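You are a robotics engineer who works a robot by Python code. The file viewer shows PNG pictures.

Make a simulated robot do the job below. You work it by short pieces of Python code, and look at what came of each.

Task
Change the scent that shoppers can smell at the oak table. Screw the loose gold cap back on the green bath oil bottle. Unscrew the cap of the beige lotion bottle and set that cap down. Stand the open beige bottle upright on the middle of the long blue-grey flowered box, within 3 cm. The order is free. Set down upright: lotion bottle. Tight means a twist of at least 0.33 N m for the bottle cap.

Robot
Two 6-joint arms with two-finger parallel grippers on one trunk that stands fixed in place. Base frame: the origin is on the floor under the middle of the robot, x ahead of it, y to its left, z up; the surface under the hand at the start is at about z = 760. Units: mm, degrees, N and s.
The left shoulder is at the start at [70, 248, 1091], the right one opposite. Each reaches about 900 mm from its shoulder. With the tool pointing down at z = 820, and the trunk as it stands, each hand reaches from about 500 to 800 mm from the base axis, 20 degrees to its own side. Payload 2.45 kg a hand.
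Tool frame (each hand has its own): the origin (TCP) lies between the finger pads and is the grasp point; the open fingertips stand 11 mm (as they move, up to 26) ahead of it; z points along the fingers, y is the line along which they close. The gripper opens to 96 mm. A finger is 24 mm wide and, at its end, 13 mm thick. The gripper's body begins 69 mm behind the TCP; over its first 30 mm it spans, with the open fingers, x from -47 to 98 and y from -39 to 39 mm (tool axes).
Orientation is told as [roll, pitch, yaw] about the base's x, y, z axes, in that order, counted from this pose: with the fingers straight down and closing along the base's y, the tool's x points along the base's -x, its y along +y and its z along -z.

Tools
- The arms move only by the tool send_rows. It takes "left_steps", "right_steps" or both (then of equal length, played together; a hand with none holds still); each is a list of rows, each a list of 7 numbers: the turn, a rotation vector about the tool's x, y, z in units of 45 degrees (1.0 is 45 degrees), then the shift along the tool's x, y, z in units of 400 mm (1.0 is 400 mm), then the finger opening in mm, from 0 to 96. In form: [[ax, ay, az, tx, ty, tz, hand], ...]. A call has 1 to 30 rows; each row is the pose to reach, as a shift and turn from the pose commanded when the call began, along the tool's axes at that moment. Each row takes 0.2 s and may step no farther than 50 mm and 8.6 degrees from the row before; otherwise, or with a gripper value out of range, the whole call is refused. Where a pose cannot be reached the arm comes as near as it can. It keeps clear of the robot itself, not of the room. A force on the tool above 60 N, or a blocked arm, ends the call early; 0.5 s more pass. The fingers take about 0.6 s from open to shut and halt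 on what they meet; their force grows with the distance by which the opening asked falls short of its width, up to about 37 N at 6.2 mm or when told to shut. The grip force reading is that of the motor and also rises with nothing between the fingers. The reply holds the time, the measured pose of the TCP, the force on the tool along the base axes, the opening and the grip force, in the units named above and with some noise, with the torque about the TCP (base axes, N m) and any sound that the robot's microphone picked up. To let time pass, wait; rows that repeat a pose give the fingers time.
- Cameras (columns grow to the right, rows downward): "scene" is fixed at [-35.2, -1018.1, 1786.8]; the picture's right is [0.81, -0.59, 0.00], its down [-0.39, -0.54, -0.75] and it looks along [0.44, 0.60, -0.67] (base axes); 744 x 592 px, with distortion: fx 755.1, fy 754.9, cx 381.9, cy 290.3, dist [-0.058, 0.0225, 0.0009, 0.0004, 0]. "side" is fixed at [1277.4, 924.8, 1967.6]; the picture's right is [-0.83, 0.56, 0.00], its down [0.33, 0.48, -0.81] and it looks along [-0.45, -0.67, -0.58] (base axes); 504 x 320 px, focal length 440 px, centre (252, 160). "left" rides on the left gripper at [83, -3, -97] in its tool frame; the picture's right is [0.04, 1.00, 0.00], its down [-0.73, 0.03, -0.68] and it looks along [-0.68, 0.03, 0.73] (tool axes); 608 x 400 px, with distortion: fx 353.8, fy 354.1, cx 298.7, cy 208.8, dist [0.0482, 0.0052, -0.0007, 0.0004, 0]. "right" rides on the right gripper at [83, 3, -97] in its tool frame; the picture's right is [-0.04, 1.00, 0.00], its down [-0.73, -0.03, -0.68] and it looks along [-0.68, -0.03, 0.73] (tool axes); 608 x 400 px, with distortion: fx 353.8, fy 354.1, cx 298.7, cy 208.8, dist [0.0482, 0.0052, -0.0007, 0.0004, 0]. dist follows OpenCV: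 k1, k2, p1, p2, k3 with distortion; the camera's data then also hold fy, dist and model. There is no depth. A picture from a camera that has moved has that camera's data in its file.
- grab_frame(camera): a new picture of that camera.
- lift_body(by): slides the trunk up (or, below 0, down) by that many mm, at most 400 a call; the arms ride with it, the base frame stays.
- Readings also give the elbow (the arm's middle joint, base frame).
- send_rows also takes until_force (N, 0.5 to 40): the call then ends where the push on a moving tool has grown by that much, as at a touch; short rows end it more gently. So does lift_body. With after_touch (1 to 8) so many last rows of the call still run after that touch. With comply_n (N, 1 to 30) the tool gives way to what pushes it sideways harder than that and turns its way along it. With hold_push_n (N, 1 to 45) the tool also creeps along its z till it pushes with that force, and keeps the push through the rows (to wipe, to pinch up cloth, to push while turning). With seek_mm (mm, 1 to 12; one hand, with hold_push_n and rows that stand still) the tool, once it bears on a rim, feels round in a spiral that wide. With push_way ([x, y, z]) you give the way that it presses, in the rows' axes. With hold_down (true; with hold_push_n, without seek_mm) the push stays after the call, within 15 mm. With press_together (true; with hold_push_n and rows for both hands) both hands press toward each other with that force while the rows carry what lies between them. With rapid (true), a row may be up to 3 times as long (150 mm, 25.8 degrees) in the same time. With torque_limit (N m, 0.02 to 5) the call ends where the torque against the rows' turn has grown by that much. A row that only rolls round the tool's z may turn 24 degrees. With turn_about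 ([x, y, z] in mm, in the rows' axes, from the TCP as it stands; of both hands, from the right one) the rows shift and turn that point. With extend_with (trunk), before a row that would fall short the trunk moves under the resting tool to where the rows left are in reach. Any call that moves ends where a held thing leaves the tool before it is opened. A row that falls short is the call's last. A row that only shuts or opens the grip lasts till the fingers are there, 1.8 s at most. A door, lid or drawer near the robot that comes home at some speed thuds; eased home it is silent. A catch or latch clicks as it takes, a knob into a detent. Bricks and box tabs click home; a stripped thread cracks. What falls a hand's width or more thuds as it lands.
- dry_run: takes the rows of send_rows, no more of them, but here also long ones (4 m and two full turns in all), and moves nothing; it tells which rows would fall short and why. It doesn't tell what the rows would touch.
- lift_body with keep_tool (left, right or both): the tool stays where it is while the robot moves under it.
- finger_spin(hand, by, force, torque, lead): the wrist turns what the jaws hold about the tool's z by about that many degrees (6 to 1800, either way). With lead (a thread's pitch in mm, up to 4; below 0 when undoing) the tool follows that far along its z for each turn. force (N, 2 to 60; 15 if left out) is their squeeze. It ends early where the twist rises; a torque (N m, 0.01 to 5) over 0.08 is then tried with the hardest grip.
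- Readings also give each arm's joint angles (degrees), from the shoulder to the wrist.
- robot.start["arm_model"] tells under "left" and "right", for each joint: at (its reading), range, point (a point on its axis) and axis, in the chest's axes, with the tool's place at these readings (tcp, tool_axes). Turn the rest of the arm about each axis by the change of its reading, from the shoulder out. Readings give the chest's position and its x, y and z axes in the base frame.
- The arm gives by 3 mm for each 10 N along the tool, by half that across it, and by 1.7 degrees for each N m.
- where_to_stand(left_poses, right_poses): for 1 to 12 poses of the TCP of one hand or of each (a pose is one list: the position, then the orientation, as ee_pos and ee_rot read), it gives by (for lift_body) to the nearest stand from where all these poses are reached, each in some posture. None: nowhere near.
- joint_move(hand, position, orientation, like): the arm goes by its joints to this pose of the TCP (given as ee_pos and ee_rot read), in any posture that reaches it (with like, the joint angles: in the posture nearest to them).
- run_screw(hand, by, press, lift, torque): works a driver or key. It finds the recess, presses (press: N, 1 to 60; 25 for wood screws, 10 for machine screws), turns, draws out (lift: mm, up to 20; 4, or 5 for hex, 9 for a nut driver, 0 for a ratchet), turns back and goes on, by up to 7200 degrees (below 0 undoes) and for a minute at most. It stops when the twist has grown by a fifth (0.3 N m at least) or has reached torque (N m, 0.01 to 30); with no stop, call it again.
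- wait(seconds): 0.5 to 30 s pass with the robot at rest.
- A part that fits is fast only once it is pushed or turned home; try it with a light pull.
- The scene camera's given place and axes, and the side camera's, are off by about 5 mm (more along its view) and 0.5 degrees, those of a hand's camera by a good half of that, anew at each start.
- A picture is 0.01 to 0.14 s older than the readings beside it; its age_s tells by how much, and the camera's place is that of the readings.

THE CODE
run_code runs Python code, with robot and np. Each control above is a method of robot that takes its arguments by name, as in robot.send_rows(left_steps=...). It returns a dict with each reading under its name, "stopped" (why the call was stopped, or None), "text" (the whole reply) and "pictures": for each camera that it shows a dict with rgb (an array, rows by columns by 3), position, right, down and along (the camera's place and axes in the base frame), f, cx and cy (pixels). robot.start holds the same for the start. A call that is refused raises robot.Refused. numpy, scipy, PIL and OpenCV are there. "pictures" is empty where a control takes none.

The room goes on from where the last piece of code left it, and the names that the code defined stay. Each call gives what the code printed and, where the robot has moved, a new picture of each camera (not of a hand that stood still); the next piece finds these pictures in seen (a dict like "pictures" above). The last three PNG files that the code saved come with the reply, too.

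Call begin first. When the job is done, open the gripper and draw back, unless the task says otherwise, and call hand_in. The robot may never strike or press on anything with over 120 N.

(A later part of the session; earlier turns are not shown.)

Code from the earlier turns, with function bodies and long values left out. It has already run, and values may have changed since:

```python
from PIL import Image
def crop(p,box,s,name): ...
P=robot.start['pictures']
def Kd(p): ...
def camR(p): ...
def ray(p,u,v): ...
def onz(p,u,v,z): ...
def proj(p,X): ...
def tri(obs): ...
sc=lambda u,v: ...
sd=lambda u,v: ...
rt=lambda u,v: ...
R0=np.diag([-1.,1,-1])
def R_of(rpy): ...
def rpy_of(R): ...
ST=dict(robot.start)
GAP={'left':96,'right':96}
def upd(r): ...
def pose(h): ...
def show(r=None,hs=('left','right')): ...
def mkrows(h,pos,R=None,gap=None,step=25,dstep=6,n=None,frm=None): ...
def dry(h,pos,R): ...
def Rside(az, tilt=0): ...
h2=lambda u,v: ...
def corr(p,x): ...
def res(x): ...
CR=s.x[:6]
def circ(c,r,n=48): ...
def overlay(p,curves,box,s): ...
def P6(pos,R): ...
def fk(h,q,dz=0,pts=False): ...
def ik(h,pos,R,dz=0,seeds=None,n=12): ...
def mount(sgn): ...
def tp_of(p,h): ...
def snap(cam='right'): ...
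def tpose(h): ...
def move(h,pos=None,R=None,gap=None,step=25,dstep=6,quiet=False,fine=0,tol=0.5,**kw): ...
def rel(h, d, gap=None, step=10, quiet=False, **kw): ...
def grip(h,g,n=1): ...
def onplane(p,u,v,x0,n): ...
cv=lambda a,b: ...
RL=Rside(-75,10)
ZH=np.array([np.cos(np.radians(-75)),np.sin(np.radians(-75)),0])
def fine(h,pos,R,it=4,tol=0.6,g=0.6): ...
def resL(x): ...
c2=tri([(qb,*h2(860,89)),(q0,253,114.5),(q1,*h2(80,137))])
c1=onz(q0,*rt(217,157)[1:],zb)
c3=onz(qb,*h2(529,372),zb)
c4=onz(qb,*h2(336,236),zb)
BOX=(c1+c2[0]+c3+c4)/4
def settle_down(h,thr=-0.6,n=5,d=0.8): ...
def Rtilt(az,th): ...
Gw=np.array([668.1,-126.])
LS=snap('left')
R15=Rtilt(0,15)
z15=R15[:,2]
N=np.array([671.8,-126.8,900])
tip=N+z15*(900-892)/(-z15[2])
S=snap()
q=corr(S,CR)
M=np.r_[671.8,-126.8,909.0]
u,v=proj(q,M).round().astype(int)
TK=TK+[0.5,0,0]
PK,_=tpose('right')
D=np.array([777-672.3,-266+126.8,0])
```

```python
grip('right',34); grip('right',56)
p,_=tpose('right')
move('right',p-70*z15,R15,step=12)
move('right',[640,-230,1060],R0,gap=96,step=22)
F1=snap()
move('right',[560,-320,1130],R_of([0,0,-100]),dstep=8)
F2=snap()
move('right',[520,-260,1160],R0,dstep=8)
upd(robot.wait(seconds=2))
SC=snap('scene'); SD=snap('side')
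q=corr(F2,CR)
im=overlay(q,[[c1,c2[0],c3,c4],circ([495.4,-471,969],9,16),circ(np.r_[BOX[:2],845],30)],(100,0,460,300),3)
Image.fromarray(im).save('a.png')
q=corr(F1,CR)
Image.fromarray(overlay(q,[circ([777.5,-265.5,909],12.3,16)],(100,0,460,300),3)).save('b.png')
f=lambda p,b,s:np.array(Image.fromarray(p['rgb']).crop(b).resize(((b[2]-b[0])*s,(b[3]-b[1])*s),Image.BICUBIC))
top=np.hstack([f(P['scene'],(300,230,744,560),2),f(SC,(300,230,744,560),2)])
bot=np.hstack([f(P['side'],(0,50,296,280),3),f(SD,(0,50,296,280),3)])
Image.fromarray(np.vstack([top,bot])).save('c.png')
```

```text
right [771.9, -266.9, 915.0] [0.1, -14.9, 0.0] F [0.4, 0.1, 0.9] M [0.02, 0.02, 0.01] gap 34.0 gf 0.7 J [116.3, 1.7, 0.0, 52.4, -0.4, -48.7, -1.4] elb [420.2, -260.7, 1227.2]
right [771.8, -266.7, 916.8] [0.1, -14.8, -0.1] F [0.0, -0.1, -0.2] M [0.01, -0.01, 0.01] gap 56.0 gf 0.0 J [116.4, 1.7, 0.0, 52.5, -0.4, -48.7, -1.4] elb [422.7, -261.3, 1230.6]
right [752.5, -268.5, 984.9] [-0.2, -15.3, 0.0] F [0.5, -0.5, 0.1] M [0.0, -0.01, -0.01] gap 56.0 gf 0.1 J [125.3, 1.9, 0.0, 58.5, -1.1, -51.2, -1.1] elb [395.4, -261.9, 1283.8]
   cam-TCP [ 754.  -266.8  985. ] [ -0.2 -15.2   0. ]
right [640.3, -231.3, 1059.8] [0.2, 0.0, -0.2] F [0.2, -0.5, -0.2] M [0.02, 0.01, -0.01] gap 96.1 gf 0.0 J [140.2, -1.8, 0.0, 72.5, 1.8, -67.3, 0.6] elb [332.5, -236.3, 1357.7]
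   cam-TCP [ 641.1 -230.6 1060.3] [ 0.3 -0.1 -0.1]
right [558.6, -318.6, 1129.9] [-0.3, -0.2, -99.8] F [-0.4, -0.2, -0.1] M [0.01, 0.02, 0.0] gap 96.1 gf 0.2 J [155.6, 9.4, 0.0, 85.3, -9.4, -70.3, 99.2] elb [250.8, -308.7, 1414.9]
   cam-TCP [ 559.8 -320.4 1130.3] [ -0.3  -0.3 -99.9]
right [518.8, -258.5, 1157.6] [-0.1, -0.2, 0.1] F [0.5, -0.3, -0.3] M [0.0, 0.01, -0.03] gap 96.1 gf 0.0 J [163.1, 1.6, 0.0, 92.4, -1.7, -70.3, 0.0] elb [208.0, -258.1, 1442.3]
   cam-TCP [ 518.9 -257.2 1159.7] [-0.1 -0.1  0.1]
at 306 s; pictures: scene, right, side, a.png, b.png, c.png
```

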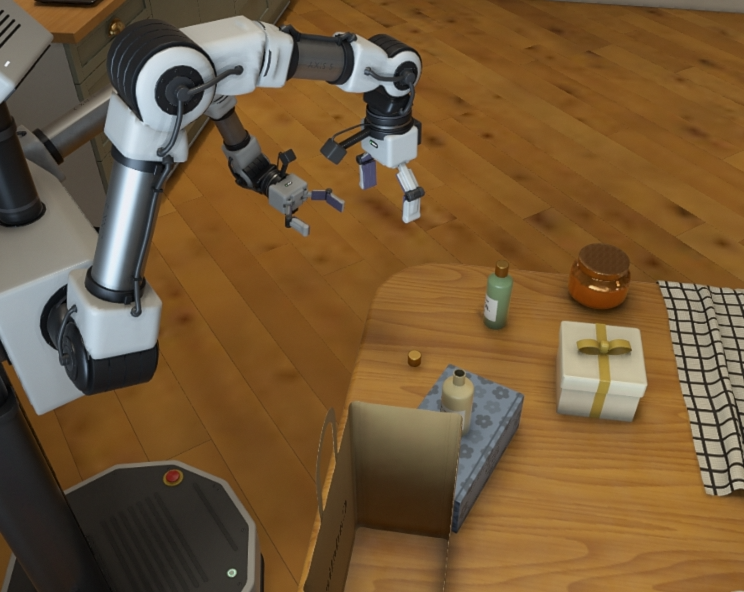

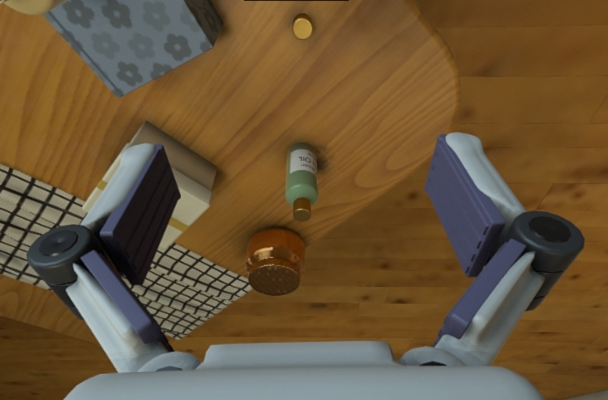

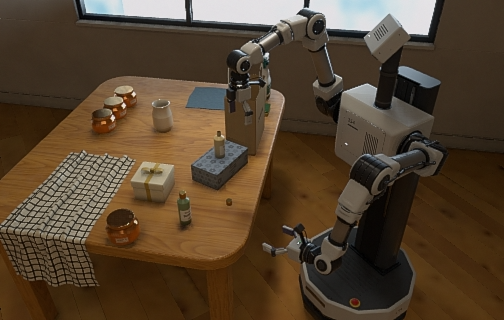

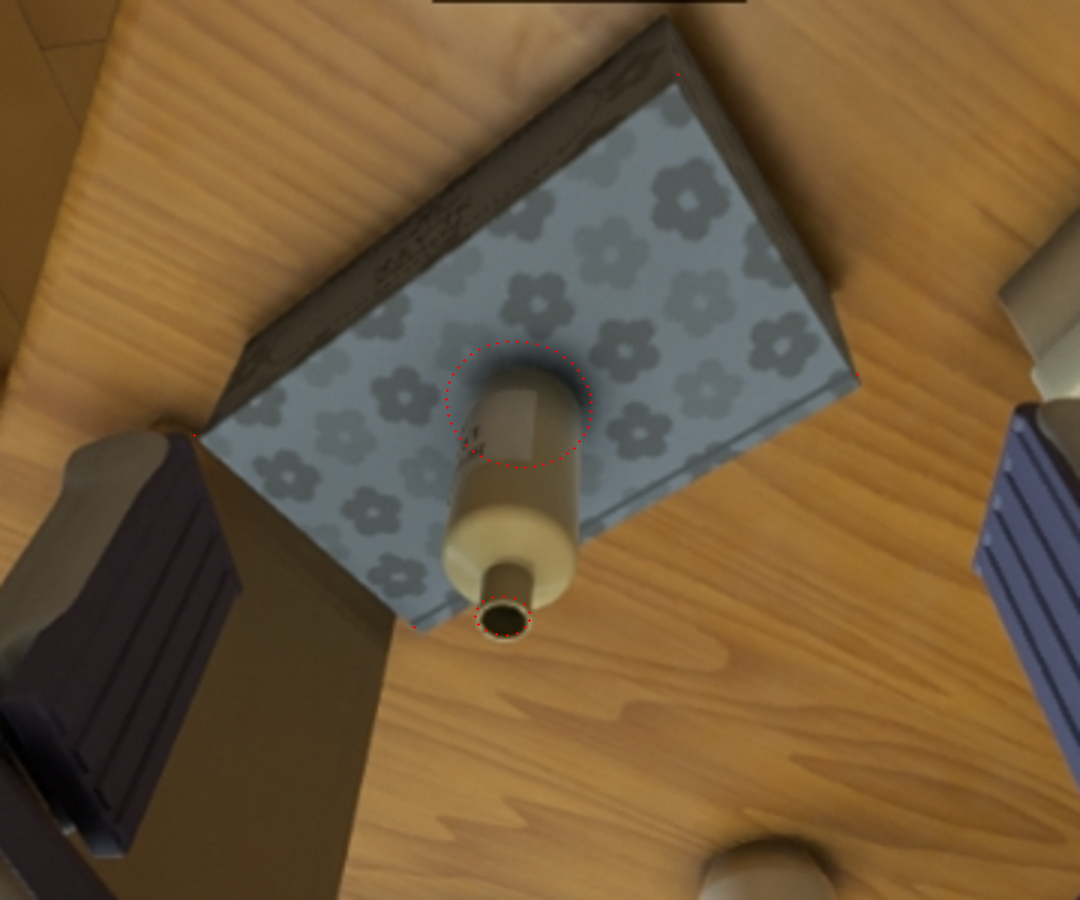

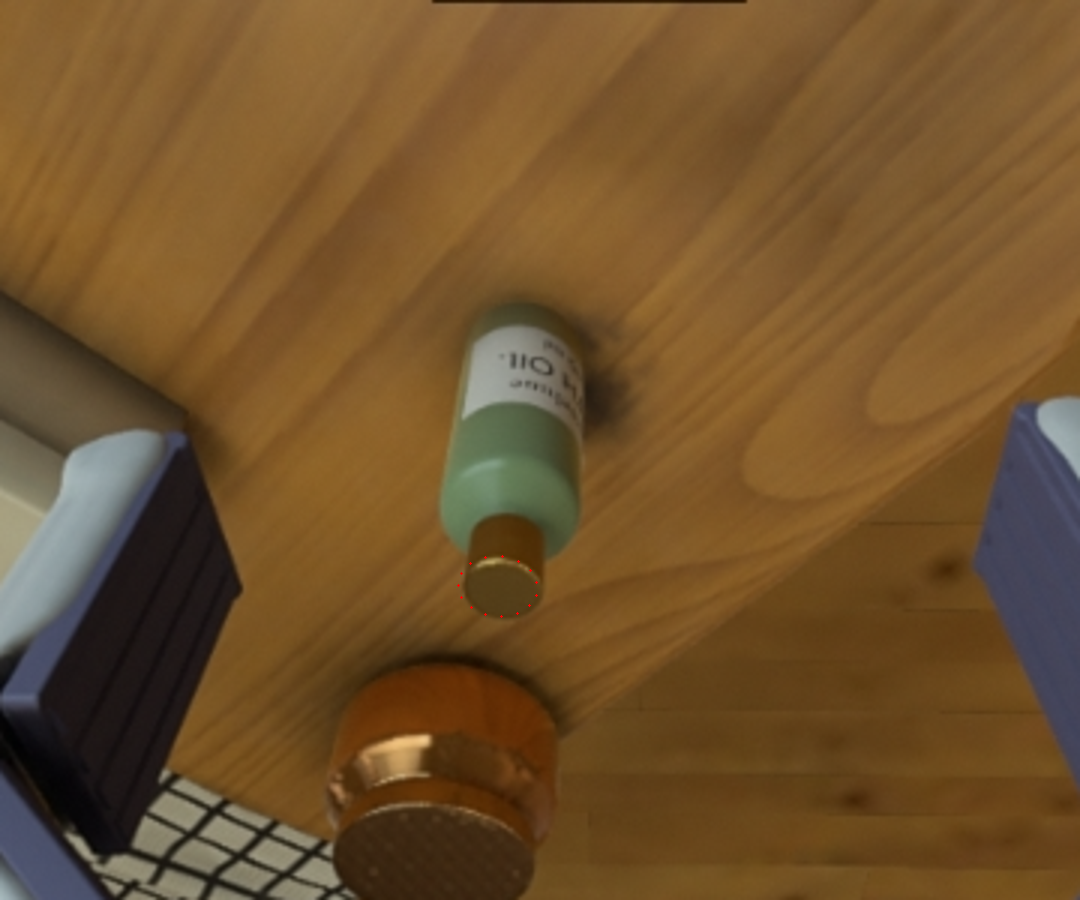

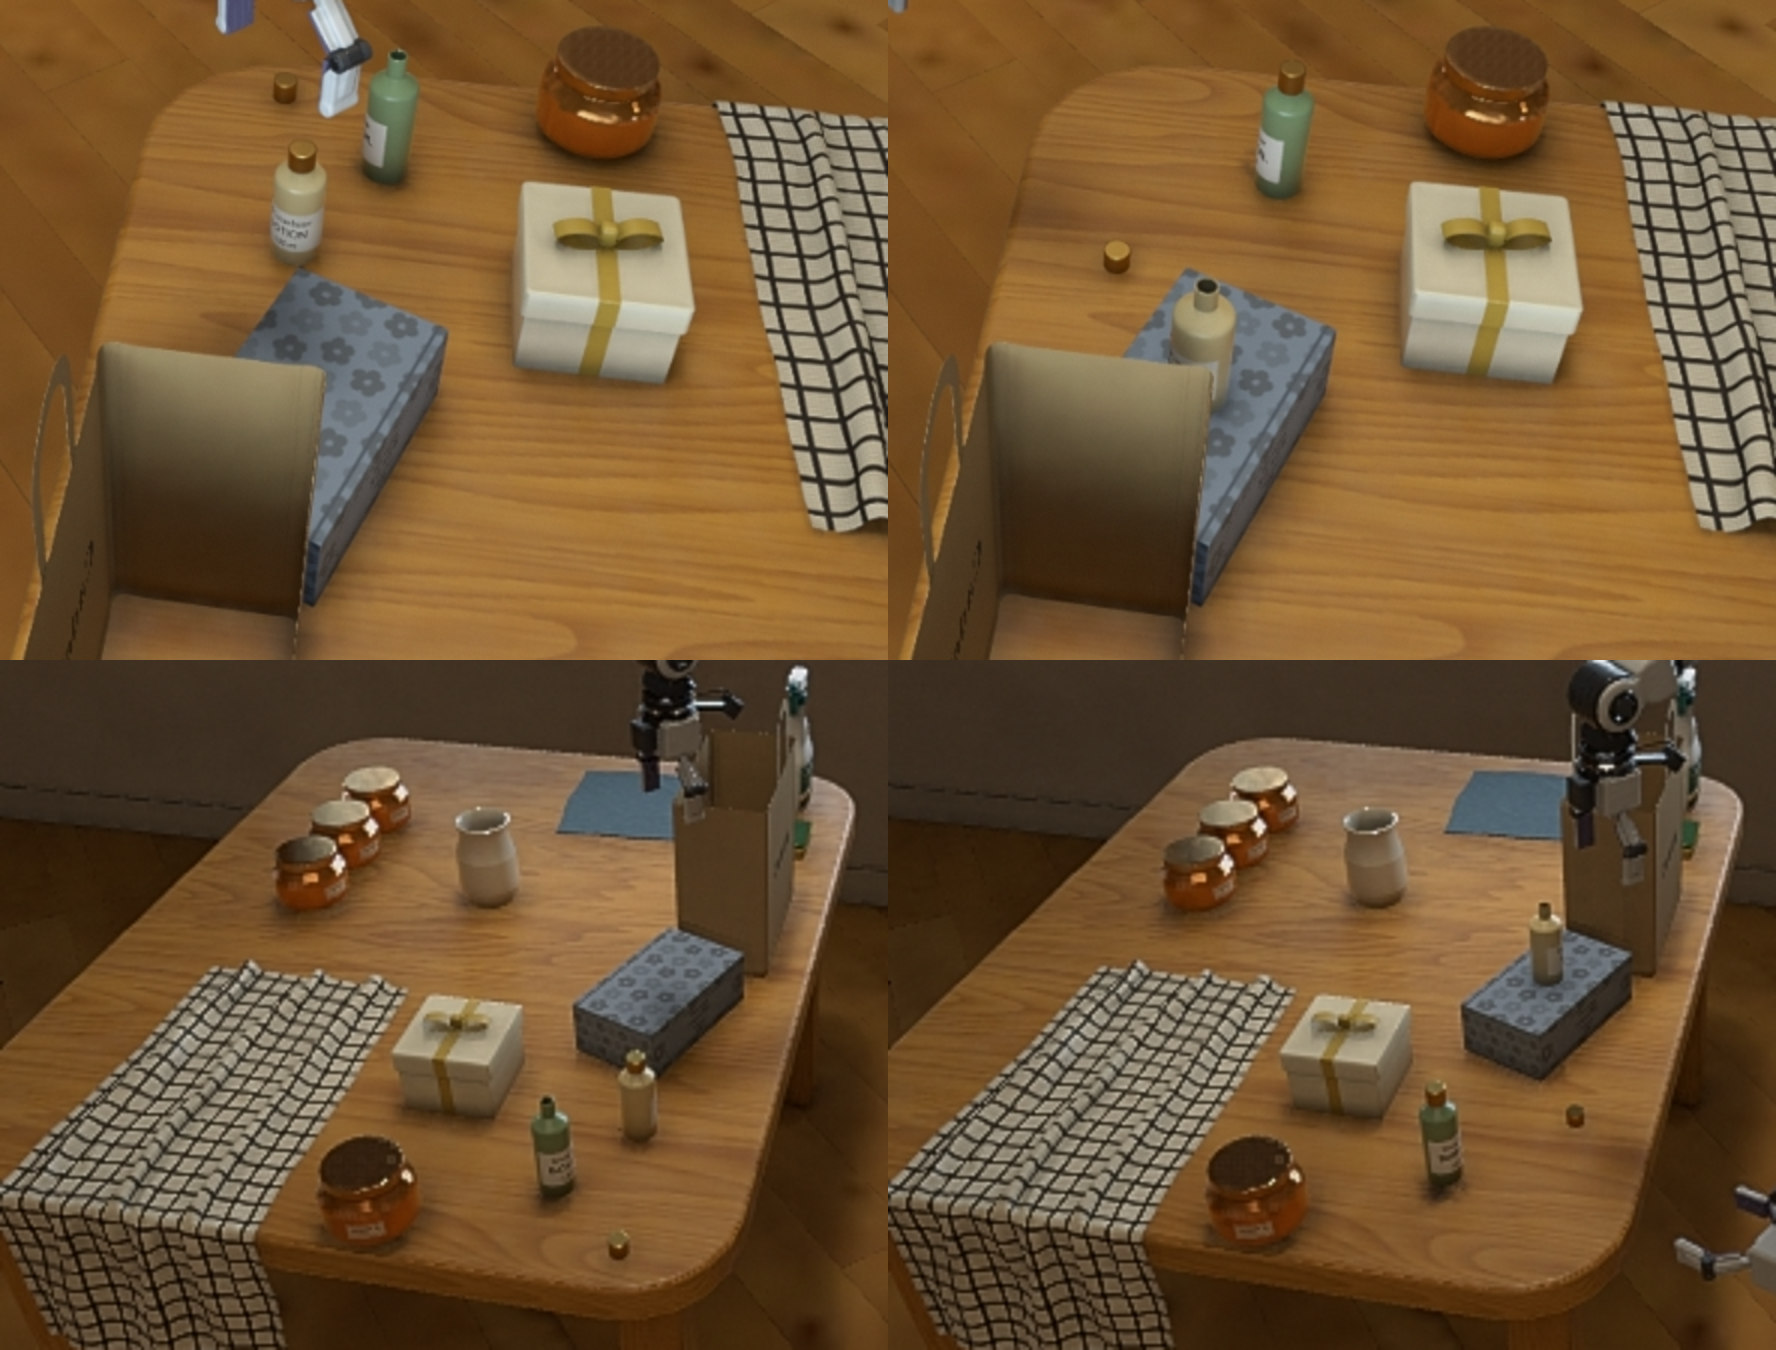

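Request:
hand_in()

```text
Handed in.
```

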